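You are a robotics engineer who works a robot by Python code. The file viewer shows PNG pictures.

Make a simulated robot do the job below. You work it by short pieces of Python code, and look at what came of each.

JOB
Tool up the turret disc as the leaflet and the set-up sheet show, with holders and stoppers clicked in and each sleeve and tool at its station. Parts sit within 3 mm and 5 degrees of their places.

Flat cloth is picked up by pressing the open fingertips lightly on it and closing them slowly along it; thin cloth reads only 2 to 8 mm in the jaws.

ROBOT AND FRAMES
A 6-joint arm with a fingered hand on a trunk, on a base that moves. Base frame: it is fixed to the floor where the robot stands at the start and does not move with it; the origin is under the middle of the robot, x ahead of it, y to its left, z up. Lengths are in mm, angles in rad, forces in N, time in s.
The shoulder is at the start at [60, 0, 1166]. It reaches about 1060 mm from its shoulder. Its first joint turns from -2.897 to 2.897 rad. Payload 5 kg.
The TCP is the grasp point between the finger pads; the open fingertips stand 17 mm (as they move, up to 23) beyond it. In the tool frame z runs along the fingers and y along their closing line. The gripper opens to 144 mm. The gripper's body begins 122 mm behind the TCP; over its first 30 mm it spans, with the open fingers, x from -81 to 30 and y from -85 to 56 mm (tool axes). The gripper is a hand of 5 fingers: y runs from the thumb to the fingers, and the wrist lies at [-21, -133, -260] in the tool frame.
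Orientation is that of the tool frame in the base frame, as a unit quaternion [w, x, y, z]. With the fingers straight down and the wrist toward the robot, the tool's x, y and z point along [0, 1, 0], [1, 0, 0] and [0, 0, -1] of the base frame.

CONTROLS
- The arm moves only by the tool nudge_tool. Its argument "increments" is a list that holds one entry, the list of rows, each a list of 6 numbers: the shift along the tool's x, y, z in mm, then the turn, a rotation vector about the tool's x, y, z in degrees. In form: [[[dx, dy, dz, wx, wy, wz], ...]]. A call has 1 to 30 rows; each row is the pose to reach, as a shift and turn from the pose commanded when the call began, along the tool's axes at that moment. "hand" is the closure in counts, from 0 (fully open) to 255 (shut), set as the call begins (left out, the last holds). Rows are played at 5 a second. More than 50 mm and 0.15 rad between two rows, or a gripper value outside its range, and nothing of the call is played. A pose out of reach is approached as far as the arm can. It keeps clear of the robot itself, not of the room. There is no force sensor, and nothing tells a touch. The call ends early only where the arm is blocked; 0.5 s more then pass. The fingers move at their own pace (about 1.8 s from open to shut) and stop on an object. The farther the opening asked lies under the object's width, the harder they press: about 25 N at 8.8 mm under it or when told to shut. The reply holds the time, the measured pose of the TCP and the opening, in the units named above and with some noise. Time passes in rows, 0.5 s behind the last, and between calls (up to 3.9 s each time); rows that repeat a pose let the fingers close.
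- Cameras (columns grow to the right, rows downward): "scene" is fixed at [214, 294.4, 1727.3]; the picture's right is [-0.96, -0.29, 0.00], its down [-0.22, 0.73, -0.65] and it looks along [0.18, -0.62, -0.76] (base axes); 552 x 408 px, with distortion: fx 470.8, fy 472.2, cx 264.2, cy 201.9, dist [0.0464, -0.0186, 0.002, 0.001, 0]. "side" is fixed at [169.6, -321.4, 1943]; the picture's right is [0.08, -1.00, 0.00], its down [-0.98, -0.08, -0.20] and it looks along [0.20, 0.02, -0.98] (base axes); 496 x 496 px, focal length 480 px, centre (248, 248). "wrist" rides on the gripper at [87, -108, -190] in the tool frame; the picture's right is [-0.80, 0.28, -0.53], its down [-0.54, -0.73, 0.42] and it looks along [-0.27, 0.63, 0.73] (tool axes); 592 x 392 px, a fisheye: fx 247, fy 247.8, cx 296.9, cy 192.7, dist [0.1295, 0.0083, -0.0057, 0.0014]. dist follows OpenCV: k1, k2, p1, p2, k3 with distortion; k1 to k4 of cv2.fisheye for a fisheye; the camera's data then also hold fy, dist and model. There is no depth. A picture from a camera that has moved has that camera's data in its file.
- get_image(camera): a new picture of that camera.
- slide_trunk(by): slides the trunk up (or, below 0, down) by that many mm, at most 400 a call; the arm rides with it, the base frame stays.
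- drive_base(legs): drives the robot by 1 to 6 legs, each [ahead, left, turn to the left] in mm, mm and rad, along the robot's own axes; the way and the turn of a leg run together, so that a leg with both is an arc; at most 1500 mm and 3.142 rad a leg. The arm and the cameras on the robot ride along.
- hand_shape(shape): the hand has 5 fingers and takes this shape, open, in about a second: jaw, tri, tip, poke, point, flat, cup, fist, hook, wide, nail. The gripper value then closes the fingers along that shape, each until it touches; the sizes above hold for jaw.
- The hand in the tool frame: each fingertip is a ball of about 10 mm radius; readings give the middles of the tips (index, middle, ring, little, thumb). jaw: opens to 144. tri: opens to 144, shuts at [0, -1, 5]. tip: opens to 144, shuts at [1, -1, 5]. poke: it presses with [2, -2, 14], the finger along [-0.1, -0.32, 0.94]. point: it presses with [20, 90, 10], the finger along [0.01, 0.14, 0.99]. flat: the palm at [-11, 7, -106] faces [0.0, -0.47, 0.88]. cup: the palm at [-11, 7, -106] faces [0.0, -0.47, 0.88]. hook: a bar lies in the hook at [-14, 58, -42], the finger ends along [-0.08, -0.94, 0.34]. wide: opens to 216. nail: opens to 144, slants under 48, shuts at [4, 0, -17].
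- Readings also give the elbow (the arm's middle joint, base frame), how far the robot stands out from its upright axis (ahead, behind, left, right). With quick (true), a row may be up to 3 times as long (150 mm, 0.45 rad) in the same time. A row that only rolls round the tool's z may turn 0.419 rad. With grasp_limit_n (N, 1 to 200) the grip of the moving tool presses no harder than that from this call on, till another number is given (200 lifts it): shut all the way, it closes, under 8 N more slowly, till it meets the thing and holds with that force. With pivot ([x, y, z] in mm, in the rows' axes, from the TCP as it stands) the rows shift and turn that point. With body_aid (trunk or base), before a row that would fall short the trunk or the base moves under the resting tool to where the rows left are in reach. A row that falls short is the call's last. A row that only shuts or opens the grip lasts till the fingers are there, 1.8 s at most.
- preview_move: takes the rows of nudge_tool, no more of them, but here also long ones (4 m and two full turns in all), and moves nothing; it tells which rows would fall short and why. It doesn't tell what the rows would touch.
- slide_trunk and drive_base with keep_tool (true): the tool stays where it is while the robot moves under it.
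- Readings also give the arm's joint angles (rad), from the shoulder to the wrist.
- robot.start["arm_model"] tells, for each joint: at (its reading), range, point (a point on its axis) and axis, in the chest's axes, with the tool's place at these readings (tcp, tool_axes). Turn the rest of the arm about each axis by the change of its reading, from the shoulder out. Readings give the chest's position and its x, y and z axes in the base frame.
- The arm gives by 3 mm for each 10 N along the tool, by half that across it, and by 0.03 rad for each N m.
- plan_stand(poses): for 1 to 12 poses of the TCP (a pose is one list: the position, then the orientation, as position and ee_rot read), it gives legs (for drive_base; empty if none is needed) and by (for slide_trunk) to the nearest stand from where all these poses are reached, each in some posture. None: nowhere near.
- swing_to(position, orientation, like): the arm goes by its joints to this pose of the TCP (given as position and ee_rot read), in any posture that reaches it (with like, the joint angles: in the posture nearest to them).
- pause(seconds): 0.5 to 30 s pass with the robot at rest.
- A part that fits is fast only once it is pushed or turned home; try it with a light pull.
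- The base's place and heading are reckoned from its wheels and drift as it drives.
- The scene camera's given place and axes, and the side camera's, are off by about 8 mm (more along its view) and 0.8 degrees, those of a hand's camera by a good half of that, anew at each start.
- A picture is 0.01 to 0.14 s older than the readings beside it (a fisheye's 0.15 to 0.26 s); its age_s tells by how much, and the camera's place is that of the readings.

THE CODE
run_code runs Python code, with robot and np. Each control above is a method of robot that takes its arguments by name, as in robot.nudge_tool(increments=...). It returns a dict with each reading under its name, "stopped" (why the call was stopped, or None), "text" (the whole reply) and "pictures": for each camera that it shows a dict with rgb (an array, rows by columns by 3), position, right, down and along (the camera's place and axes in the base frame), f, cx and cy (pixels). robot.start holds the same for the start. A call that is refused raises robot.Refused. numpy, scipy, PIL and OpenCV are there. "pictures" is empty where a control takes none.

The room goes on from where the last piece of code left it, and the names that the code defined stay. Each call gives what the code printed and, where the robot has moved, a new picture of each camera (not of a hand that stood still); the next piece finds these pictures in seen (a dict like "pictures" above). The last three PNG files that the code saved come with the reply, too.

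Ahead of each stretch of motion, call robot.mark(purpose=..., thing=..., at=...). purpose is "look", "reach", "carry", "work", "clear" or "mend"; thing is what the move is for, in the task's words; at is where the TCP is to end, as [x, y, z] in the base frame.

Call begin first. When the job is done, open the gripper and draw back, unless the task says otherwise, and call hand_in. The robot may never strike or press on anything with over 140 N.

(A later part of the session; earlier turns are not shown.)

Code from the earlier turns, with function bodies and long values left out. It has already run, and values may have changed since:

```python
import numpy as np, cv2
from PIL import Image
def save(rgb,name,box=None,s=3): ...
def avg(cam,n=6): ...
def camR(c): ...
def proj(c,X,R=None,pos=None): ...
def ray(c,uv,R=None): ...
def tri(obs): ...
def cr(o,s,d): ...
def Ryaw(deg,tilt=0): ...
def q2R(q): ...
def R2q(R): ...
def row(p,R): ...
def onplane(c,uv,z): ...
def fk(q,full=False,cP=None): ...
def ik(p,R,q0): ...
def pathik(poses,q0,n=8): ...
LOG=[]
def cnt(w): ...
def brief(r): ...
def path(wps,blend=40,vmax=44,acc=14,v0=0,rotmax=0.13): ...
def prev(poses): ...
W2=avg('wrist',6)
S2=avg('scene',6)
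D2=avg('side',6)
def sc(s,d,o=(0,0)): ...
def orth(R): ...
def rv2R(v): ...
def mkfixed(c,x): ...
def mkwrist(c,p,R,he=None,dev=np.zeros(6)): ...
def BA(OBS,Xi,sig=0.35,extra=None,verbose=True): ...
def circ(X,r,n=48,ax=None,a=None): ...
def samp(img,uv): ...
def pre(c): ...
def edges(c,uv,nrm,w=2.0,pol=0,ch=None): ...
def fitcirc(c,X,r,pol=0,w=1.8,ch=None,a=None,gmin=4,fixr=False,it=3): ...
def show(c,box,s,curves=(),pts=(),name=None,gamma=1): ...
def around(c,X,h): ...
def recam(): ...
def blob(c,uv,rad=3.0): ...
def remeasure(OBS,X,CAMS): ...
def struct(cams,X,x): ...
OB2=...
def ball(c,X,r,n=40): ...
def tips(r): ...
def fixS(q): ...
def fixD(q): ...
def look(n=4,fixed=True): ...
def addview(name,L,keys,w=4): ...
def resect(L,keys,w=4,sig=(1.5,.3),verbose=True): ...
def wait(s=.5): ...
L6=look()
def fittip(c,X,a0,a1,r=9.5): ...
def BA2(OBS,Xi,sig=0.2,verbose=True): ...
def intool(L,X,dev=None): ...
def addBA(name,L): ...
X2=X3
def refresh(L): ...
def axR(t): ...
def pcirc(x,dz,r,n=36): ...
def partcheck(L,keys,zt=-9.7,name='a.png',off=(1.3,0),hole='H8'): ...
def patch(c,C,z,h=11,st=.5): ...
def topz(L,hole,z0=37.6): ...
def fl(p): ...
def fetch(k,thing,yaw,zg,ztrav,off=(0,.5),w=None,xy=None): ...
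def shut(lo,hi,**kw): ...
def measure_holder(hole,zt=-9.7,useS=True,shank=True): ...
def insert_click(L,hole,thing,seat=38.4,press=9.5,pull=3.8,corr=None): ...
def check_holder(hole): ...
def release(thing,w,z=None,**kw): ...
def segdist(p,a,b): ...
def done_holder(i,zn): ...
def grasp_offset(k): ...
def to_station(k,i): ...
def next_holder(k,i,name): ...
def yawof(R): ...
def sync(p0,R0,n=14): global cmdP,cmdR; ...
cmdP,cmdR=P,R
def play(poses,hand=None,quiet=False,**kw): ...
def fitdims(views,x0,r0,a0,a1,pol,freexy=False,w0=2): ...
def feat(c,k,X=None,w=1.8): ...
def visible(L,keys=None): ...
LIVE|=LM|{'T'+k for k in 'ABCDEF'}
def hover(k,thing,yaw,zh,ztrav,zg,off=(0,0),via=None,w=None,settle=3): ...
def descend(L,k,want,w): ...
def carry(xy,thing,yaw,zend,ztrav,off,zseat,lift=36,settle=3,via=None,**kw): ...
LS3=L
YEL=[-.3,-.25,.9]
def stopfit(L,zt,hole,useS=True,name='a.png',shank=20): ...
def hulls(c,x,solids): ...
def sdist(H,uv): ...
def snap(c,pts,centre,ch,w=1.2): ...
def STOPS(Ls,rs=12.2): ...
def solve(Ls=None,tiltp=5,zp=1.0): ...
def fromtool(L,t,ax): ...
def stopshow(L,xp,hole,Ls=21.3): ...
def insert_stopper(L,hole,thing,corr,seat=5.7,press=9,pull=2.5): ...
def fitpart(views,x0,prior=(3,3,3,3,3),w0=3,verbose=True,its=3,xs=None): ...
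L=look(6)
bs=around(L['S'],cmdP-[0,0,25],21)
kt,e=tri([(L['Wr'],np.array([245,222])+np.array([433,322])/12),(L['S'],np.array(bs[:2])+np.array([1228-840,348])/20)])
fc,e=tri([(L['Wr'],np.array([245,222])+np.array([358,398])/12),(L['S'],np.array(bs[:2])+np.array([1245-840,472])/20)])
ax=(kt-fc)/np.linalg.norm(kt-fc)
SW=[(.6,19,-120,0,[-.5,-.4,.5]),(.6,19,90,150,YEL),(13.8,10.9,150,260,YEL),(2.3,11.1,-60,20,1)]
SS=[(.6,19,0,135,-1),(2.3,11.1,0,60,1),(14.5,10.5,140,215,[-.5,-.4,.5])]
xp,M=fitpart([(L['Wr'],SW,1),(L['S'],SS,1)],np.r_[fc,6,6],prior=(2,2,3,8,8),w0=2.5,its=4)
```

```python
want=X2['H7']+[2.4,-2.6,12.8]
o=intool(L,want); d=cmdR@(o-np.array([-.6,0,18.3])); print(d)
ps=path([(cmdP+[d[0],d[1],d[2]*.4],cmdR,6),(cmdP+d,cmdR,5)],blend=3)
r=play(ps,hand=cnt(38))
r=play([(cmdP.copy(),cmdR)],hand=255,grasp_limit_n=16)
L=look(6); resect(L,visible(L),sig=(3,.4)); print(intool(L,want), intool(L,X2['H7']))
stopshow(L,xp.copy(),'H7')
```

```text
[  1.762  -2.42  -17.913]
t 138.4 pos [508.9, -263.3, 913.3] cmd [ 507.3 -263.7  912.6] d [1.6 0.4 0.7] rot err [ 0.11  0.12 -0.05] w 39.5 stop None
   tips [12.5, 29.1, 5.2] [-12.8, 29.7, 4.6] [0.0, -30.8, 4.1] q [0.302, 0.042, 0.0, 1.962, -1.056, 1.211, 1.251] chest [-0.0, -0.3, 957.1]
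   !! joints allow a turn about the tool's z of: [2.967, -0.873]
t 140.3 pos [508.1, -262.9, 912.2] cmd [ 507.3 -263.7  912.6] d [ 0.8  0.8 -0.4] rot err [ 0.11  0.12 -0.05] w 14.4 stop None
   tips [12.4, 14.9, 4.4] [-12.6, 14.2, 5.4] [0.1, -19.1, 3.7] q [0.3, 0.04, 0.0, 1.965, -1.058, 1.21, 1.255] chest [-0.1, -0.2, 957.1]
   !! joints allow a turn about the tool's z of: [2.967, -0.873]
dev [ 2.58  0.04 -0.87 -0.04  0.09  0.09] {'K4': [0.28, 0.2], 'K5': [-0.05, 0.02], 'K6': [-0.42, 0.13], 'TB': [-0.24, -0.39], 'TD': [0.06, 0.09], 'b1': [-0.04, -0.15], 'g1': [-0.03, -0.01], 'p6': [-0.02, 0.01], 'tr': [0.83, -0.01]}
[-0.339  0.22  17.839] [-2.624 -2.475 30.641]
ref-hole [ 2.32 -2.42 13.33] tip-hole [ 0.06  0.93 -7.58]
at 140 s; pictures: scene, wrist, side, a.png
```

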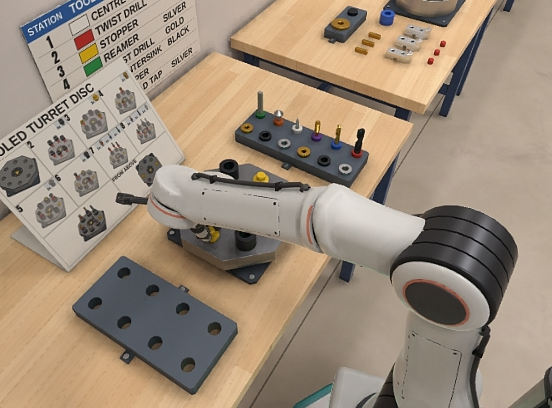

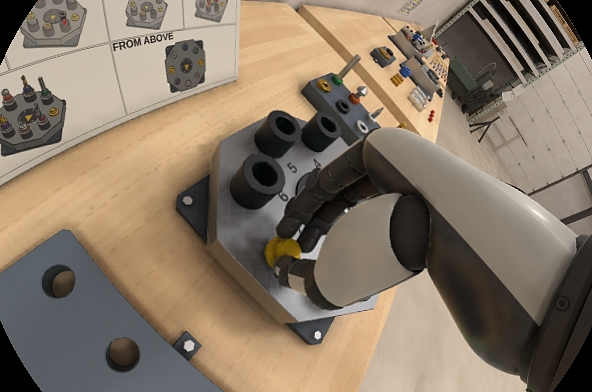

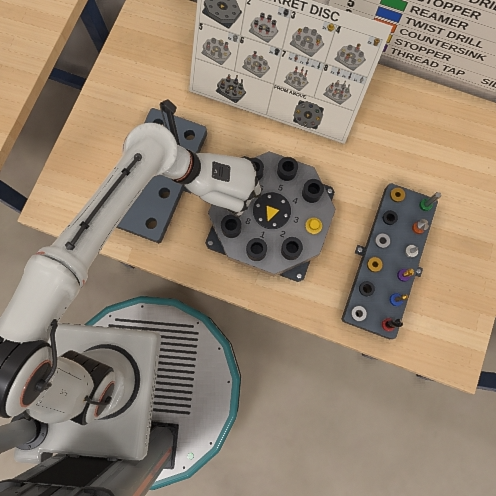

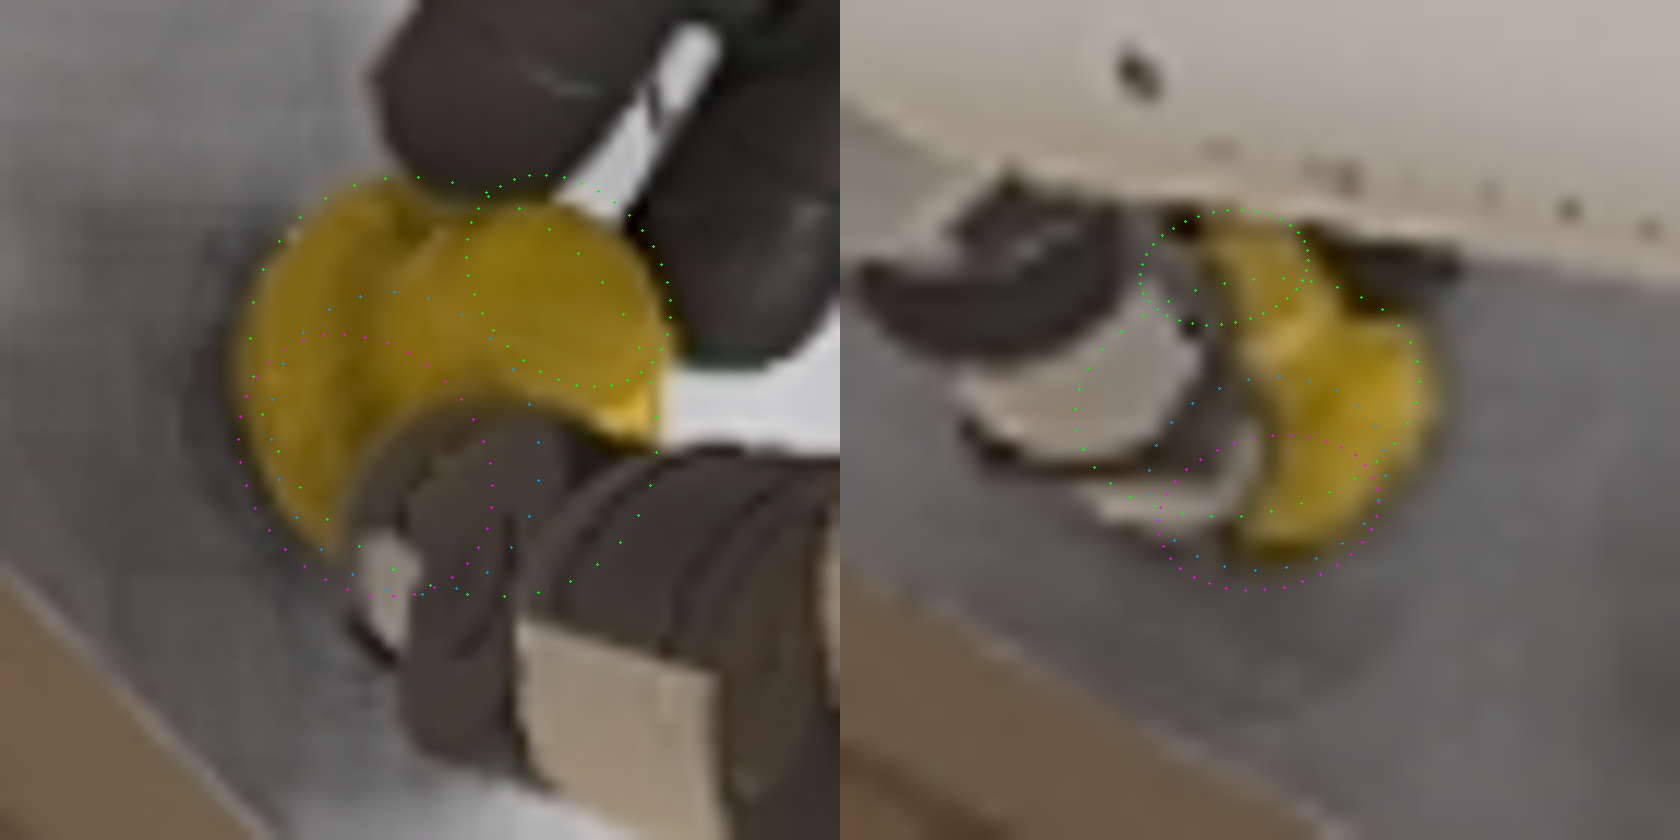

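```python
d=cmdR@np.array([-1.8,-2.3,0]); xy=cmdP[:2]+d[:2]; zn=cmdP[2]-6.6; R=cmdR; z0=cmdP[2]
robot.mark(purpose='work',thing='click in the stopper at station 7',at=fl(np.r_[xy,zn]))
rows=[(np.r_[cmdP[:2]+d[:2]*.5,z0],R),(np.r_[xy,z0-.5],R)]+[(np.r_[xy,z],R) for z in np.linspace(z0-2.5,zn-9,6)]
r=play(rows+rows[-1:],hand=255,grasp_limit_n=200)
r=play([(np.r_[xy,zn-2],R)]+[(np.r_[xy,zn+2.5],R)]*3)
LIVE.discard('H7')
Lc=look(5); resect(Lc,visible(Lc),sig=(3,.4)); print('seated ref in tool',intool(Lc,X2['H7']+[0,0,5.7]))
stopshow(Lc,np.r_[X2['H7']+[0,0,5.7],0,0],'H7')
```

```text
t 142.5 pos [506.8, -260.8, 903.2] cmd [ 505.4 -261.5  897. ] d [1.4 0.7 6.2] rot err [-0.22 -0.35  0.06] w 11.7 stop None
   tips [13.2, 13.1, 5.3] [-11.1, 12.4, 4.0] [0.5, -19.0, 3.5] q [0.298, 0.038, 0.0, 1.993, -1.065, 1.183, 1.29] chest [0.0, 1.2, 957.9]
   !! joints allow a turn about the tool's z of: [2.967, -0.698]
t 143.3 pos [506.2, -260.5, 904.6] cmd [ 505.4 -261.5  908.5] d [ 0.8  1.  -3.9] rot err [-0.    0.11 -0.05] w 10.7 stop None
   tips [12.7, 13.7, 5.5] [-12.5, 12.2, 5.6] [0.5, -19.0, 3.5] q [0.297, 0.037, 0.0, 1.986, -1.059, 1.197, 1.274] chest [0.9, 0.3, 958.4]
   !! joints allow a turn about the tool's z of: [2.967, -0.873]
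dev [ 1.81 -0.08 -3.27 -0.11  0.17  0.11] {'K4': [-0.25, -0.21], 'K5': [0.24, -0.07], 'K6': [-0.28, 0.81], 'TB': [-0.44, -0.48], 'TD': [0.12, 0.08], 'b1': [0.25, 0.1], 'g1': [-0.09, -0.05], 'p6': [-0.03, 0.2], 'tr': [0.67, -0.11]}
seated ref in tool [-0.042 -0.275 18.446]
ref-hole [0.  0.  5.7] tip-hole [  0.    0.  -15.6]
at 143 s; pictures: scene, wrist, side, a.png
```

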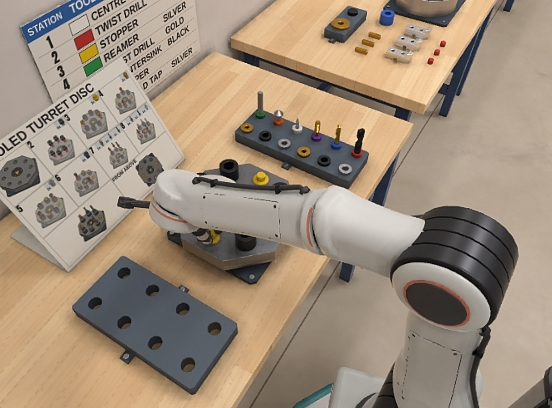

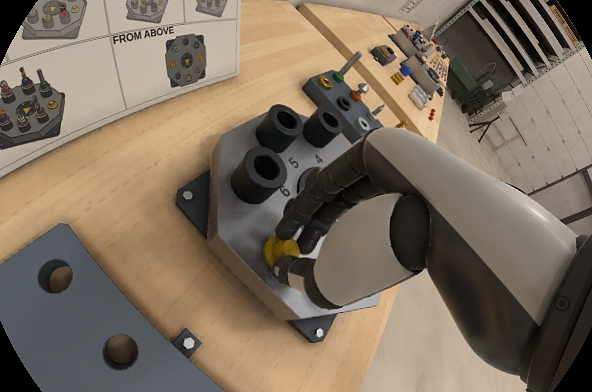

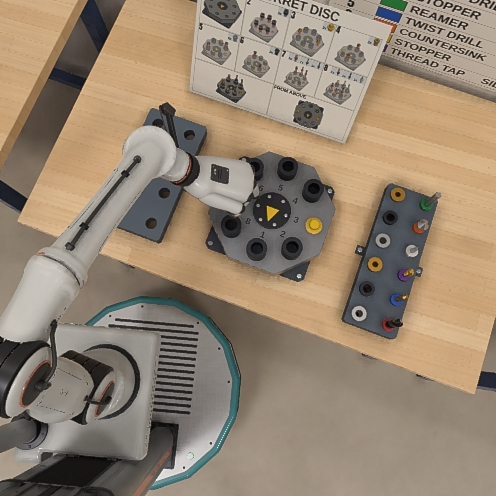

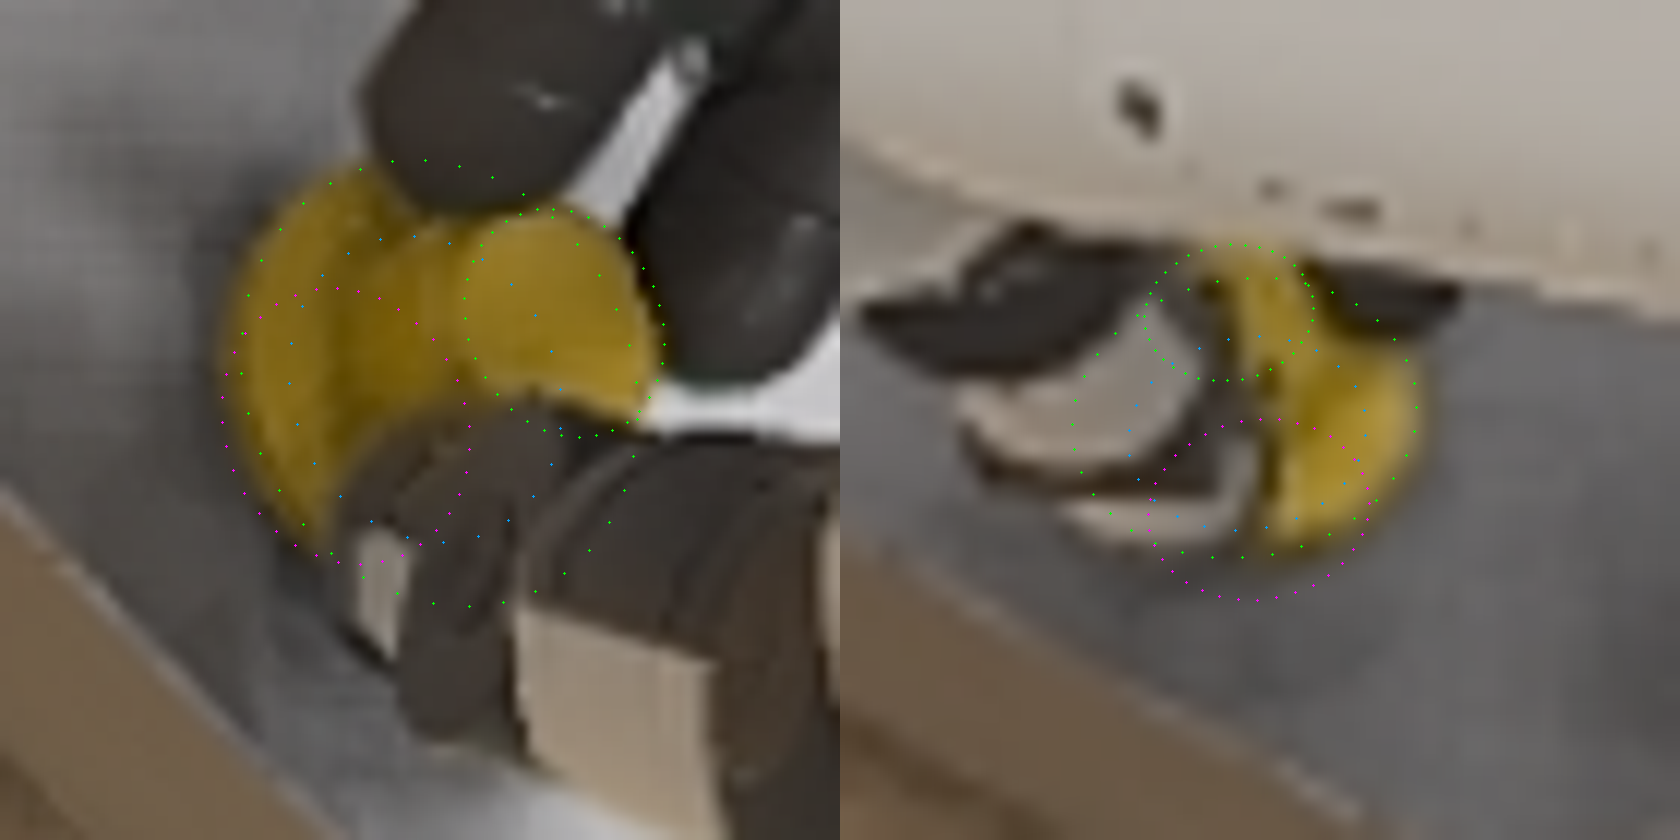

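```python
def gridshow(c,p,R,x,h=60,s=10,ys=range(-80,81,20),zs=range(-120,21,20),ctr=(0,0,-50)):
    box=around(c,p+R@np.array(ctr),h); im=show(c,box,s,gamma=.55)
    for y in ys:
        uv=(proj(c,np.array([p+R@[x,y,z] for z in (zs[0],zs[-1])]))-box[:2])*s
        cv2.line(im,tuple(map(int,uv[0])),tuple(map(int,uv[1])),(0,255,0),1); cv2.putText(im,str(y),tuple(map(int,uv[1]+[-10,15])),0,.5,(255,0,0),1)
    for z in zs:
        uv=(proj(c,np.array([p+R@[x,y,z] for y in (ys[0],ys[-1])]))-box[:2])*s
        cv2.line(im,tuple(map(int,uv[0])),tuple(map(int,uv[1])),(0,160,255),1); cv2.putText(im,str(z),tuple(map(int,uv[1]+[-35,0])),0,.5,(0,0,255),1)
    return im
c=fixS(S2); p,R=W2['rd']['cmdP'],W2['rd']['cmdR']
Image.fromarray(np.hstack([gridshow(c,p,R,-37,55,8),gridshow(c,p,R,0,55,8)])).save('a.png')
CAMS=recam()
V=[CAMS['S'],CAMS['D'],CAMS['W3'],CAMS['W4'],CAMS['W8'],CAMS['W20']]
for k in ('g1','v1','g2','v2'):
    Vk=[c for c,n in zip(V,('S','D','W3','W4','W8','W20')) if k in OB2[n]]
    print(k,X2[k].round(1),len(Vk),'top',fitdims(Vk,X2[k]+[0,0,1],16.6,-180,180,-1,w0=1.2),'foot',fitdims([c for c in Vk if c is not CAMS['D']],X2[k]-[0,0,9],17,-60,60,0,w0=1.0))
c=LS3['Wr']; show(c,(245,85,345,185),10,[circ(X2[k]+[0,0,dz],17) for k in('g1','b1') for dz in (1,-9)],name='b.png',gamma=.7);
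```

```text
g1 [ 553.3 -654.6  861.8] 3 top (array([ 553.3 , -654.6 ,  862.17,   16.98]), 0.16) foot (array([ 553.29, -654.6 ,  853.42,   16.52]), 0.16)
v1 [ 437.6 -622.3  861.9] 5 top (array([ 437.63, -622.26,  862.55,   16.75]), 0.15) foot (array([ 437.62, -622.26,  851.64,   15.05]), 0.11)
g2 [ 380.2 -606.4  862.1] 5 top (array([ 380.17, -606.44,  862.31,   16.78]), 0.14) foot (array([ 380.17, -606.44,  852.48,   15.69]), 0.1)
v2 [ 264.9 -574.6  861.8] 4 top (array([ 264.85, -574.56,  862.43,   16.7 ]), 0.1) foot (array([ 264.85, -574.56,  852.92,   16.39]), 0.11)
at 143 s; pictures: a.png, b.png
```

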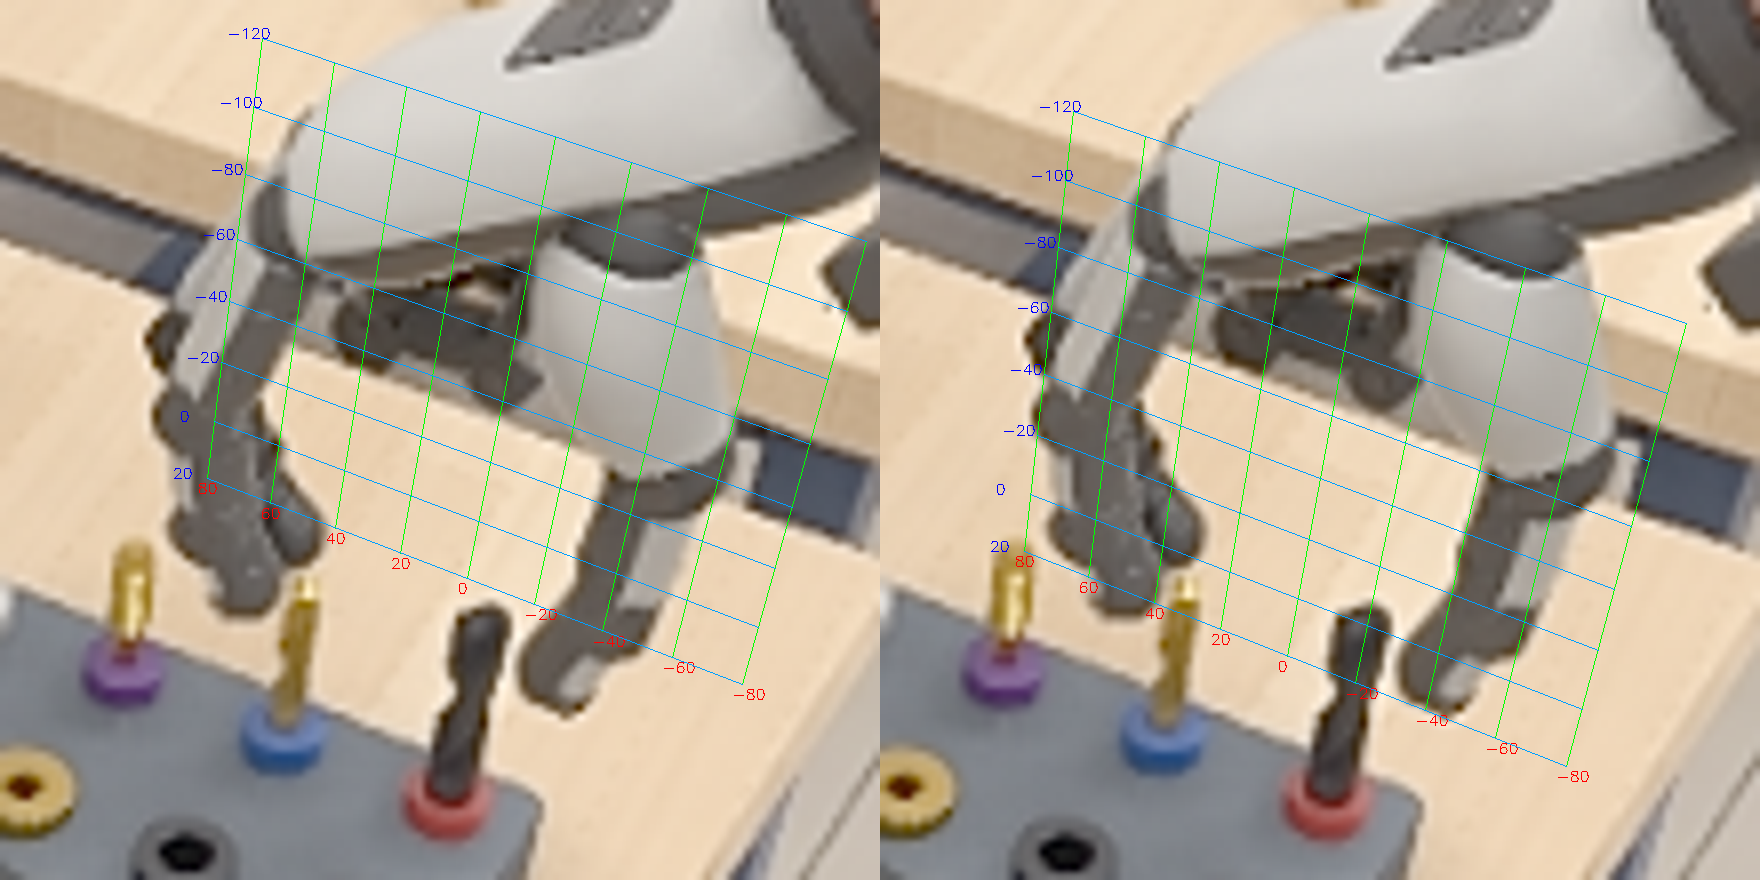

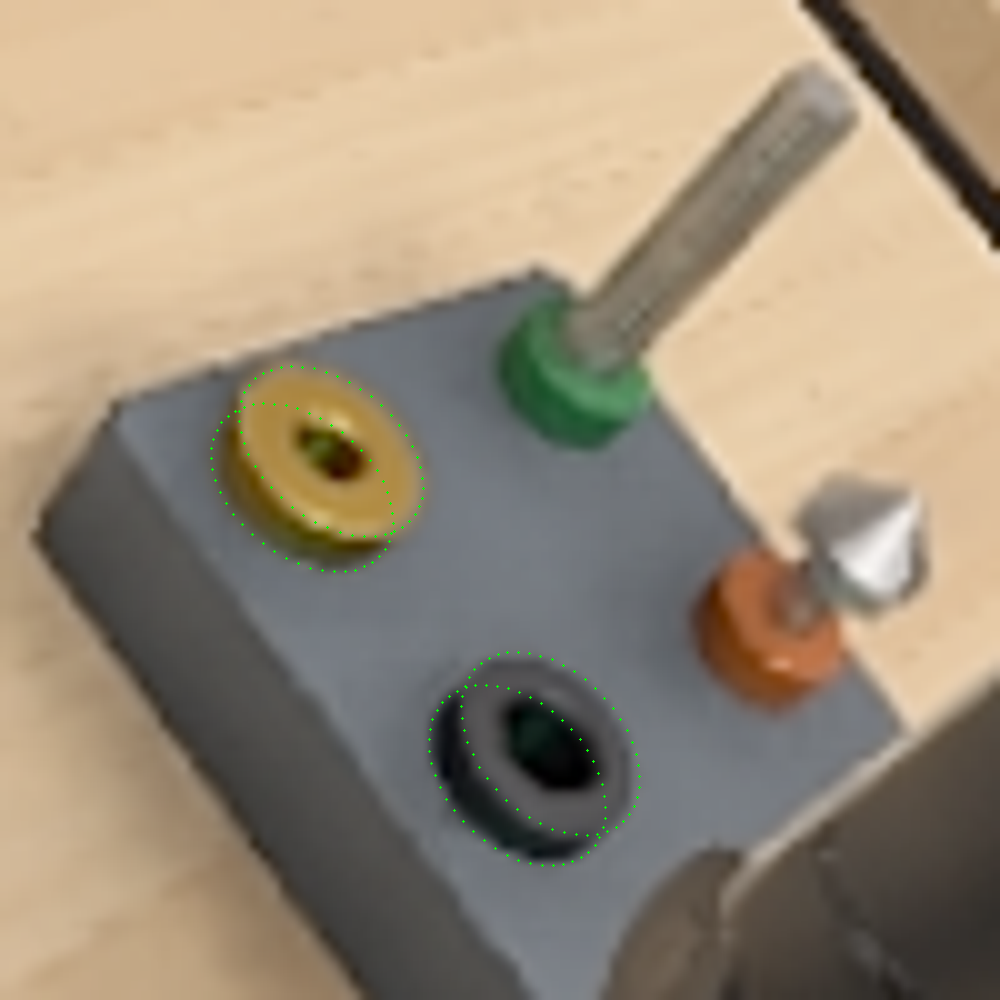

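```python
seenw={}
for r in LOG: seenw[round(r['gripper_width']/4)*4]=(r['fingertips'][2],r['fingertips'][3])
for k in sorted(seenw): print(k,seenw[k])
def handcaps(w):
    t=w/2+10
    f=(w-63)/63.
    caps=[]
    def chain(pts,r): 
        for a,b in zip(pts[:-1],pts[1:]): caps.append((np.array(a,float),np.array(b,float),r))
    chain([(12,t,5.5),(12,t+15-6*f,-12),(12,63+.28*(w-63),-40),(12,50,-85)],10.5)
    chain([(-13,t,5.5),(-13,t+19-6*f,-9),(-12,74+.3*(w-63),-38),(-10,53,-83)],10.5)
    chain([(-32,48,-86),(-35,38,-52),(-36,3,-56),(-36,-6,-80)],10.5)
    chain([(-54,42,-90),(-55,32,-58),(-54,0,-64),(-52,-9,-88)],10.5)
    chain([(0,-t-1,4),(0,-t-9+4*f,-14),(3,-40+.25*(63-w),-48)],11.5)
    chain([(3,-40+.25*(63-w),-55),(5,-30,-95)],21)
    for x in (12,-15,-40,-62): chain([(x,45,-103),(x*.6-8,-70,-165)],20)
    return caps
def capcurves(c,p,R,w,sel=None):
    out=[]
    for i,(a,b,r) in enumerate(handcaps(w)):
        if sel and i not in sel: continue
        for e in (a,b): out.append((ball(c,p+R@e,r,20),0 if 6<=i<9 else 2 if 9<=i<12 else 1))
    return out
ims=[]
for c,p,R,w,h,ct in ((fixS(S2),W2['rd']['cmdP'],W2['rd']['cmdR'],63,45,(0,10,-40)),(LS3['S'],LS3['p']+LS3['dev'][:3],LS3['R'],12,45,(-20,0,-50))):
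    ims.append(show(c,around(c,p+R@ct,h),10,capcurves(c,p,R,w,range(15)),gamma=.55))
Image.fromarray(np.hstack(ims)).save('a.png')
ims=[]
for c,p,R,w,h,ct in ((fixD(D2),W2['rd']['cmdP'],W2['rd']['cmdR'],63,45,(-20,10,-60)),(LS3['D'],LS3['p']+LS3['dev'][:3],LS3['R'],12,45,(-20,10,-60))):
    ims.append(show(c,around(c,p+R@ct,h),10,capcurves(c,p,R,w,range(12)),gamma=.55))
Image.fromarray(np.hstack(ims)).save('b.png')
ims=[]
for c,p,R,w,h,ct in ((L6['D'],L6['p'],L6['R'],63,45,(-20,10,-60)),(Lc['D'],Lc['p']+Lc['dev'][:3],Lc['R'],12,45,(-20,10,-60))):
    ims.append(show(c,around(c,p+R@ct,h),10,capcurves(c,p,R,w,range(12)),gamma=.55))
Image.fromarray(np.hstack(ims)).save('c.png')
```

```text
0 ([-35.6, -10.4, -85.6], [-50.6, -11.7, -93.6])
12 ([-35.4, -7.7, -93.2], [-53.2, -7.2, -99.9])
16 ([-35.2, -9.7, -85.6], [-51.5, -9.5, -94.7])
36 ([-35.8, -8.3, -87.9], [-51.7, -10.0, -96.1])
40 ([-34.4, -10.0, -78.7], [-51.7, -11.6, -86.8])
44 ([-36.2, -6.2, -93.0], [-52.0, -7.9, -100.1])
56 ([-35.7, -7.4, -87.5], [-52.0, -10.0, -96.1])
64 ([-35.3, -10.5, -78.4], [-51.1, -10.1, -87.5])
144 ([-35.7, -10.6, -71.0], [-52.0, -12.9, -80.3])
at 143 s; pictures: a.png, b.png, c.png
```

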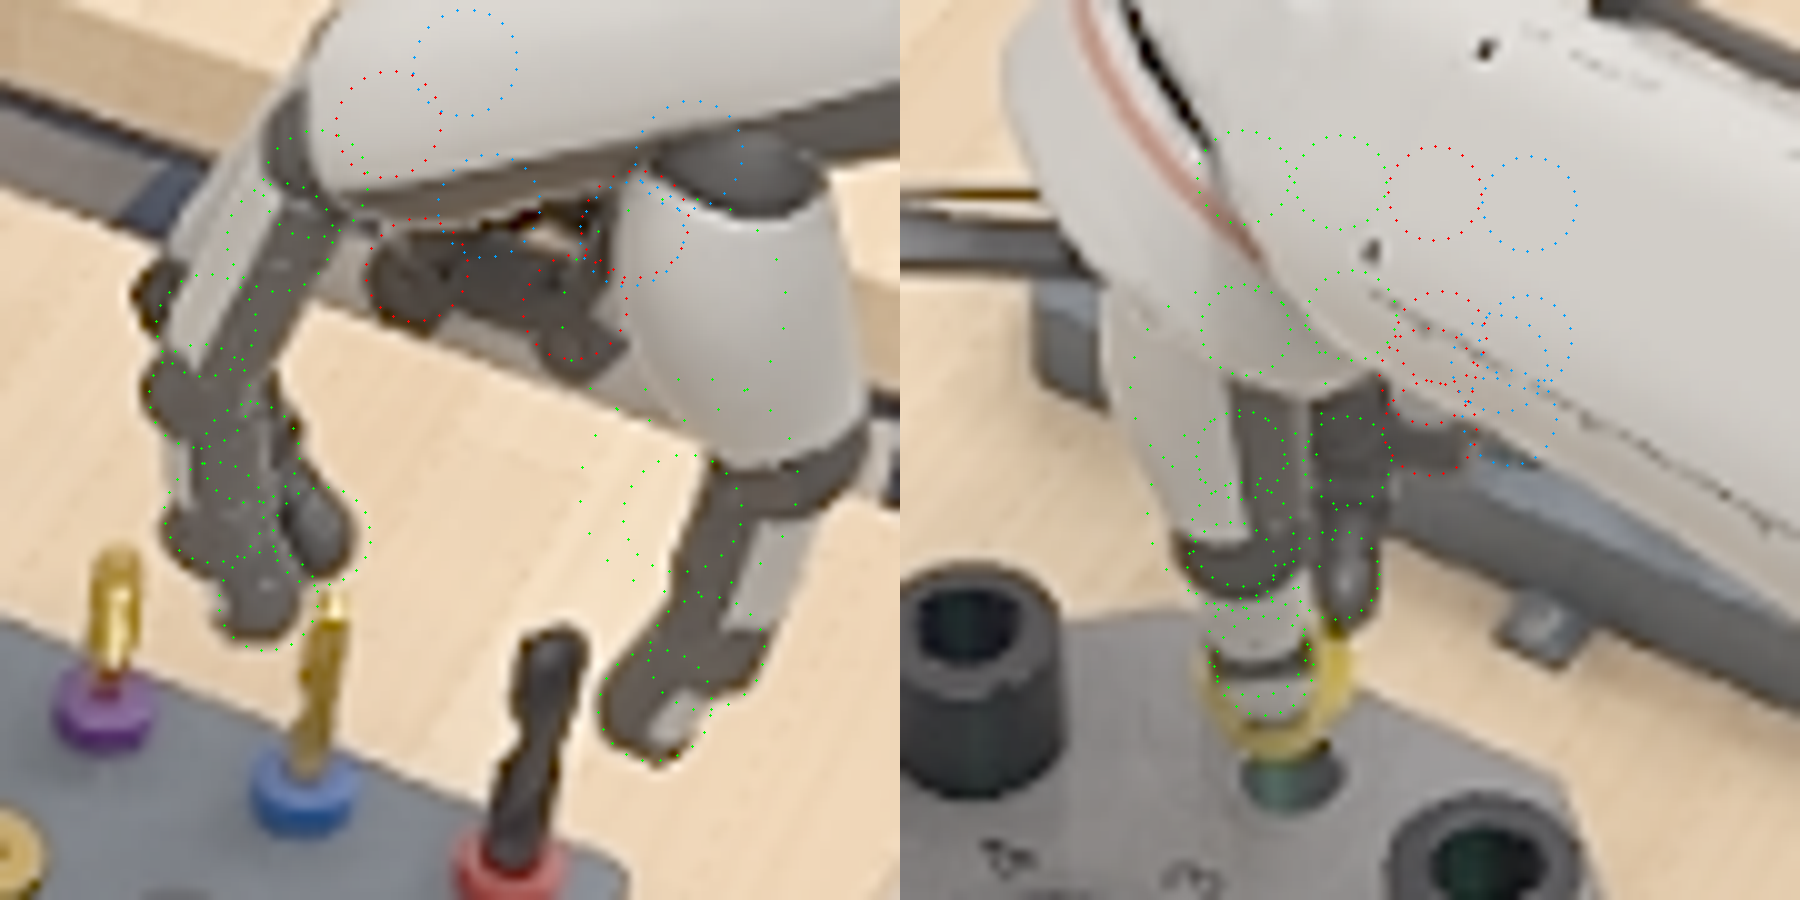

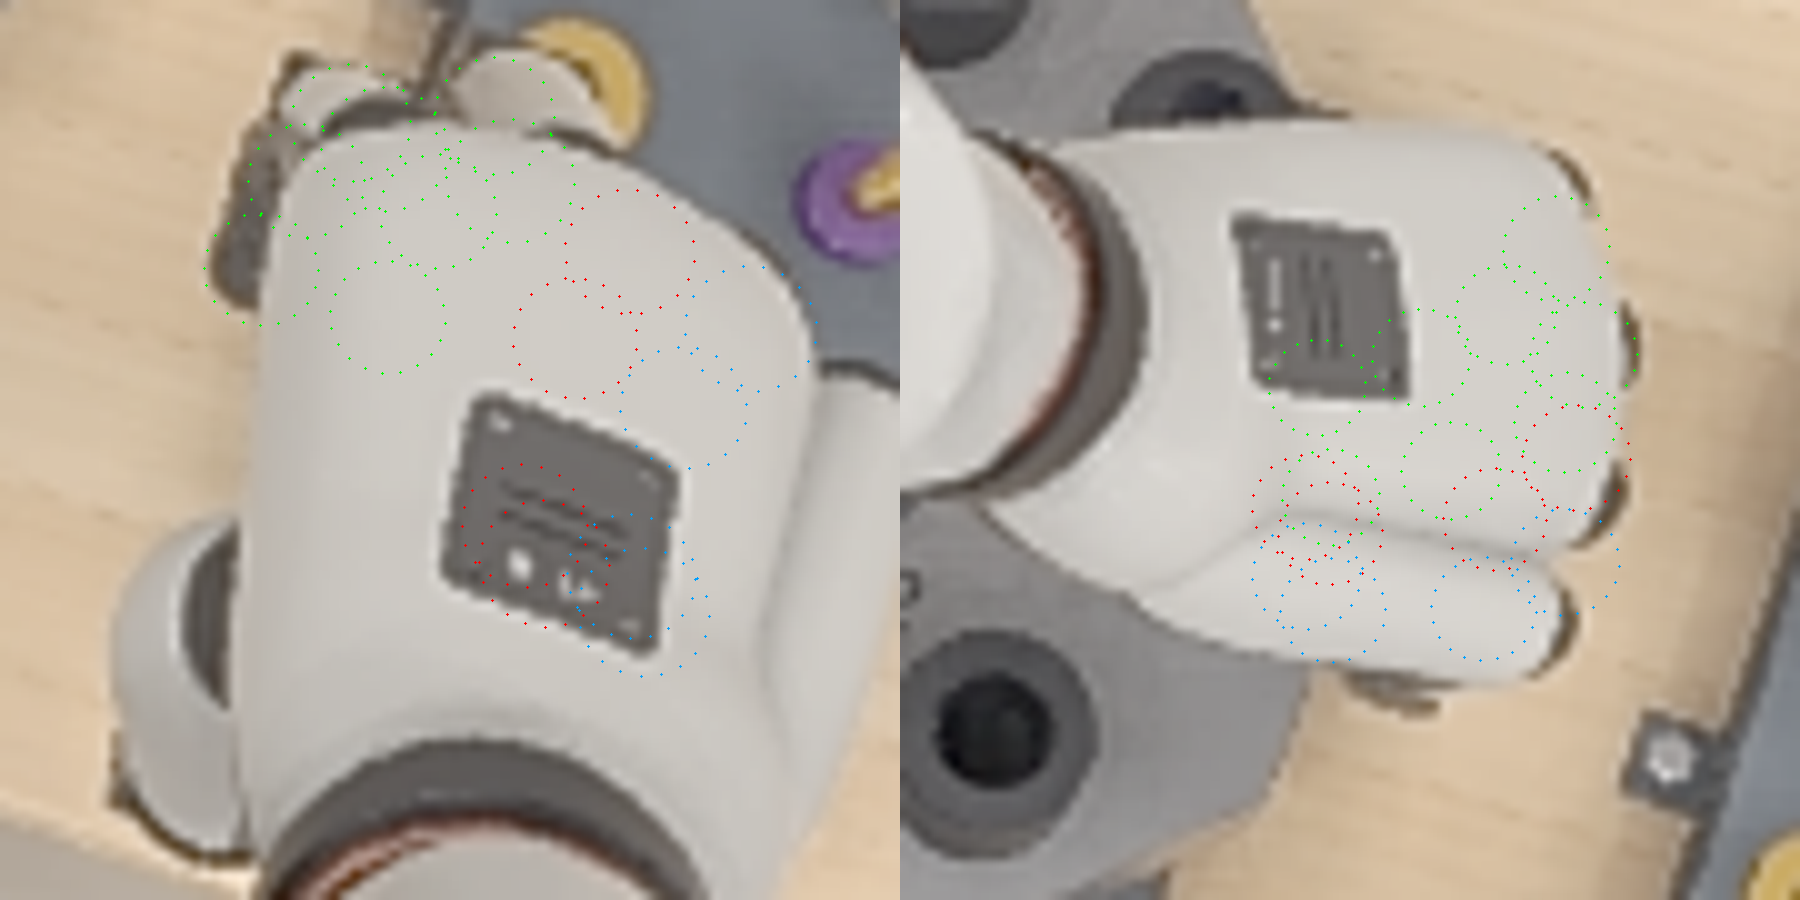

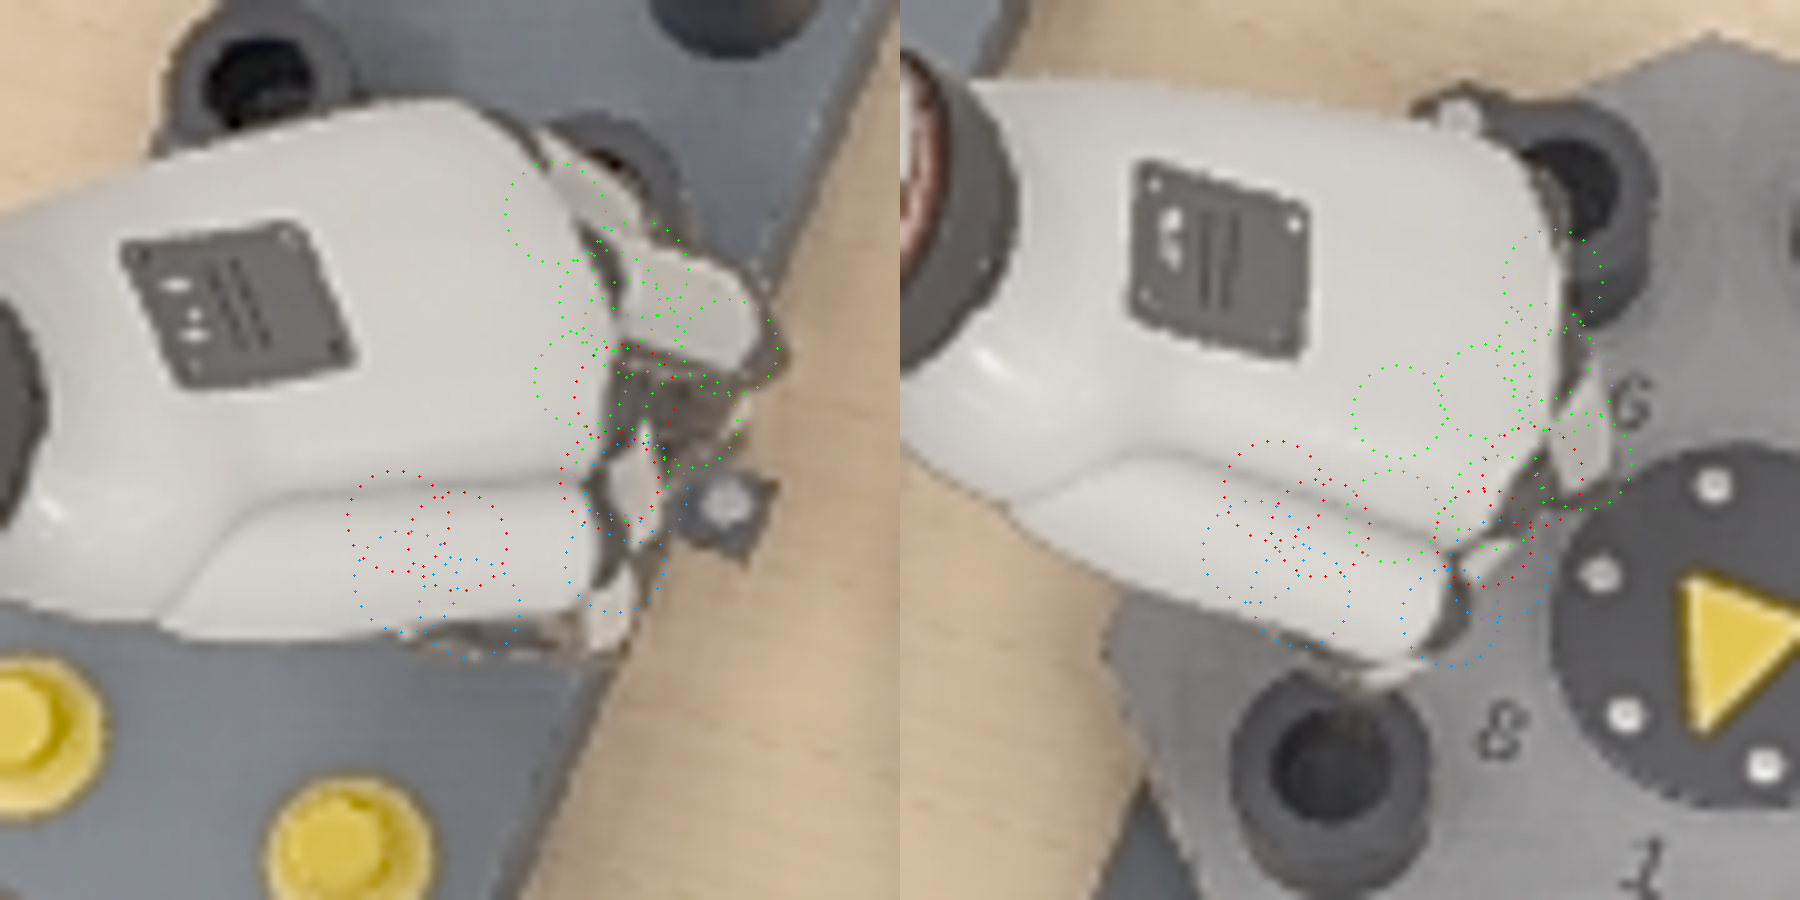

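```python
def handcaps(w):
    t=w/2+9.5; f=(w-63)/63.; caps=[]
    def chain(pts,r): 
        for a,b in zip(pts[:-1],pts[1:]): caps.append((np.array(a,float),np.array(b,float),r))
    chain([(12,t,6.5),(12,t+16-6*f,-11),(14,65+.28*(w-63),-39),(17,50,-85)],10.5)
    chain([(-13,t,6.5),(-13,t+19-6*f,-9),(-12,75+.3*(w-63),-38),(-8,53,-83)],10.5)
    chain([(-32,48,-86),(-36,39,-52),(-36,1,-52),(-36,-9,-78)],10.5)
    chain([(-57,36,-90),(-61,29,-56),(-57,-3,-61),(-52,-10,-87)],10.5)
    chain([(0,-t-1,5.5),(0,-t-9+4*f,-14),(3,-47+.3*(63-w),-48)],11.5)
    chain([(5,-45+.3*(63-w),-60),(8,-33,-98)],21)
    for x in (14,-12,-38,-60): chain([(x,40,-108),(x*.6-8,-70,-168)],20)
    return caps
U=(X2['g1']-X2['v2']); U[2]=0; U/=np.linalg.norm(U); Vv=np.array([-U[1],U[0],0])
TN=['green','orange','white','purple','blue','red']; SN=['g1','b1','v1','g2','b2','v2']
for t,s in zip(TN,SN): print(t,X2[t+'tip'].round(1),((X2[t+'tip']-X2[s])@np.c_[U,Vv]).round(1))
TH=dict(green=82,orange=48,white=45,purple=63,blue=73,red=92); TR=dict(green=7,orange=13,white=5,purple=7.5,blue=6,red=9)
ZT=853.2
def toolobs(t,xy,z0): return [(np.array(xy),z0,z0+12,15),(np.array(xy),z0,z0+TH[t],TR[t])]
def clear(p,yaw,w,obs,det=False):
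    R=Ryaw(yaw); best=(1e9,None)
    for i,(a,b,r) in enumerate(handcaps(w)):
        P=p+np.linspace(a,b,12)@R.T
        for xy,z0,z1,ro in obs:
            dr=np.maximum(np.linalg.norm(P[:,:2]-xy,axis=1)-ro,0); dz=np.maximum(P[:,2]-z1,0)
            d=(np.hypot(dr,dz)-r).min()
            if d<best[0]: best=(d,i)
    return best if det else best[0]
TXY={t:(X2[s]-70*Vv)[:2] for t,s in zip(TN,SN)}
def reachd(p,yaw,sh=(60,0,958)): return np.linalg.norm(p+Ryaw(yaw)@[-21,-133,-260]-sh)
yaws=list(range(-90,46,8)); print('yaw ',' '.join('%4d'%y for y in yaws))
left=list(SN)
for s in ['g2','g1','v2','v1','b2','b1']:
    left.remove(s); obs=sum([toolobs(t,TXY[t],ZT) for t in TN],[])+[(X2[k][:2],ZT,862.5,17) for k in left]
    p=np.r_[X2[s][:2],870]
    print(s,'  ',' '.join('%4.0f'%clear(p,y,44,obs) for y in yaws)); print('     ',' '.join('%4.0f'%reachd(p,y) for y in yaws))
```

```text
green [ 535. -722.  934.] [  0.4 -69.9]
orange [ 476.4 -704.9  900.2] [ -0.8 -68.6]
white [ 419.6 -691.   896.5] [  1.  -71.1]
purple [ 361.3 -671.2  914.7] [ -0.9 -67.5]
blue [ 303.9 -656.8  925.4] [ -0.2 -68.5]
red [ 247.1 -639.1  943.5] [  0.2 -66.9]
yaw   -90  -82  -74  -66  -58  -50  -42  -34  -26  -18  -10   -2    6   14   22   30   38
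g2     -10   -2    4    1    1   -0   -3   -3   -3   -1   -2   -4   -4   -3   -1    3    8
       586  580  578  578  582  588  597  609  623  638  655  672  691  709  727  744  761
g1     -10   -2   -0   -2    0   -8  -10  -10   -8   -5   -4   -0    3    7   11   15   19
       724  716  710  707  707  710  716  724  735  749  764  780  798  816  834  853  871
v2     -10   -4   -5   -5   -4  -10  -10  -10  -10   -7   -6   -4   -4   -3   -0    4    8
       508  506  506  510  517  526  538  552  567  584  602  620  638  655  672  689  704
v1      -8    0    5    5    2   -0   -2   -3   -2    0   -2   -4   -4   -3    0    4    9
       629  623  619  618  620  625  633  644  657  671  688  705  723  741  759  777  794
b2     -10   -1    3   -0    1   -5  -10  -10   -6   -3   -2    2    8   15   18   20   21
       545  541  540  542  547  555  565  578  593  609  626  644  662  680  698  715  731
b1     -10   -8    0    8    4    5   11   14   15   15    9    7    8   13   16   17   19
       676  669  664  662  663  667  674  683  695  709  725  742  760  778  796  814  832
at 143 s; pictures: none, as the robot has not moved
```

```python
print('table edge',onplane(CAMS['D'],(22,222),823),onplane(CAMS['D'],(476,392),823))
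release('stopper at station 7',38,z=zn-1)
X2['s7']=X2['H7']+[0,0,5.7]
ps=path([(np.r_[cmdP[:2],962],cmdR,30)])
r=play(ps)
robot.mark(purpose='reach',thing='first gold sleeve',at=fl(np.r_[X2['g2'][:2],870]))
r=robot.drive_base(legs=[[-54,-193,0]]); print(r['text'])
r['cmdP']=cmdP+[-54,-193,0]; r['cmdR']=cmdR.copy(); LOG.append(r)
cmdP=cmdP+[-54,-193,0]
P,R=sync(np.array(r['position']),cmdR); print('expected',cmdP,yawof(cmdR))
cmdP,cmdR=P,R
L=look(5)
c=L['W']; show(c,(0,60,420,392),3.5,[circ(X2[k],13 if k[0]=='K' else 4 if k[0]=='m' else 7,16) for k in visible(L)],name='a.png',gamma=.7);
```

```text
table edge [416.285 238.537 823.   ] [ 115.742 -853.136  823.   ]
t 144.4 pos [506.0, -262.6, 905.2] cmd [ 505.4 -261.5  905. ] d [ 0.6 -1.1  0.2] rot err [ 0.11  0.12 -0.05] w 36.9 stop None
   tips [13.3, 27.4, 4.5] [-11.7, 27.3, 4.8] [0.3, -31.7, 4.4] q [0.3, 0.037, 0.0, 1.984, -1.059, 1.194, 1.272] chest [0.5, 0.2, 958.5]
   !! joints allow a turn about the tool's z of: [2.967, -0.698]
t 145.7 pos [505.6, -262.3, 962.5] cmd [ 505.4 -261.5  962. ] d [ 0.2 -0.8  0.5] rot err [ 0.11  0.12 -0.05] w 40.6 stop None
   tips [12.3, 29.5, 5.3] [-12.1, 28.9, 5.0] [0.2, -31.0, 4.4] q [0.3, -0.009, 0.0, 1.894, -1.052, 1.323, 1.127] chest [0.5, 0.3, 958.5]
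   !! joints allow a turn about the tool's z of: [1.745, -2.967]
clock: 147.3
position: [452.2, -454.7, 963.5]
ee_rot: [-0.001, 1.0, 0.017, -0.001]
gripper_width: 40.6
shape: tri
fingertips: [[12.3, 29.5, 5.3], [-12.1, 28.9, 5.0], [-35.2, -9.9, -78.9], [-52.6, -12.0, -88.4], [0.2, -31.0, 4.4]]
joint angles: [0.3, -0.009, 0.0, 1.892, -1.051, 1.325, 1.126]
elbow: [41.8, -203.8, 1312.1]
trunk travel left (down, up): [-367.0, 223.0]
robot x, y, heading: [-56.1, -198.1, 0.001]
stands out: [606.0, 319.0, 319.0, 345.0]
chest position: [-52.0, -193.4, 956.1]
chest axes: [[1.0, -0.0001, -0.0007], [0.0001, 1.0, -0.0003], [0.0007, 0.0003, 1.0]]
commanded [ 452.42 -454.85  962.74] yaw -87.99 z axis [ 0.     0.002 -1.   ] rms 0.28 tips [[-0.5, -0.5, -0.3], [0.1, 0.1, 0.1], [0.1, -0.1, -0.0], [0.4, -0.1, 0.3], [-0.2, -0.0, -0.5]]
expected [ 451.417 -454.493  962.   ] -88.0
at 147 s; pictures: scene, wrist, side, a.png
```

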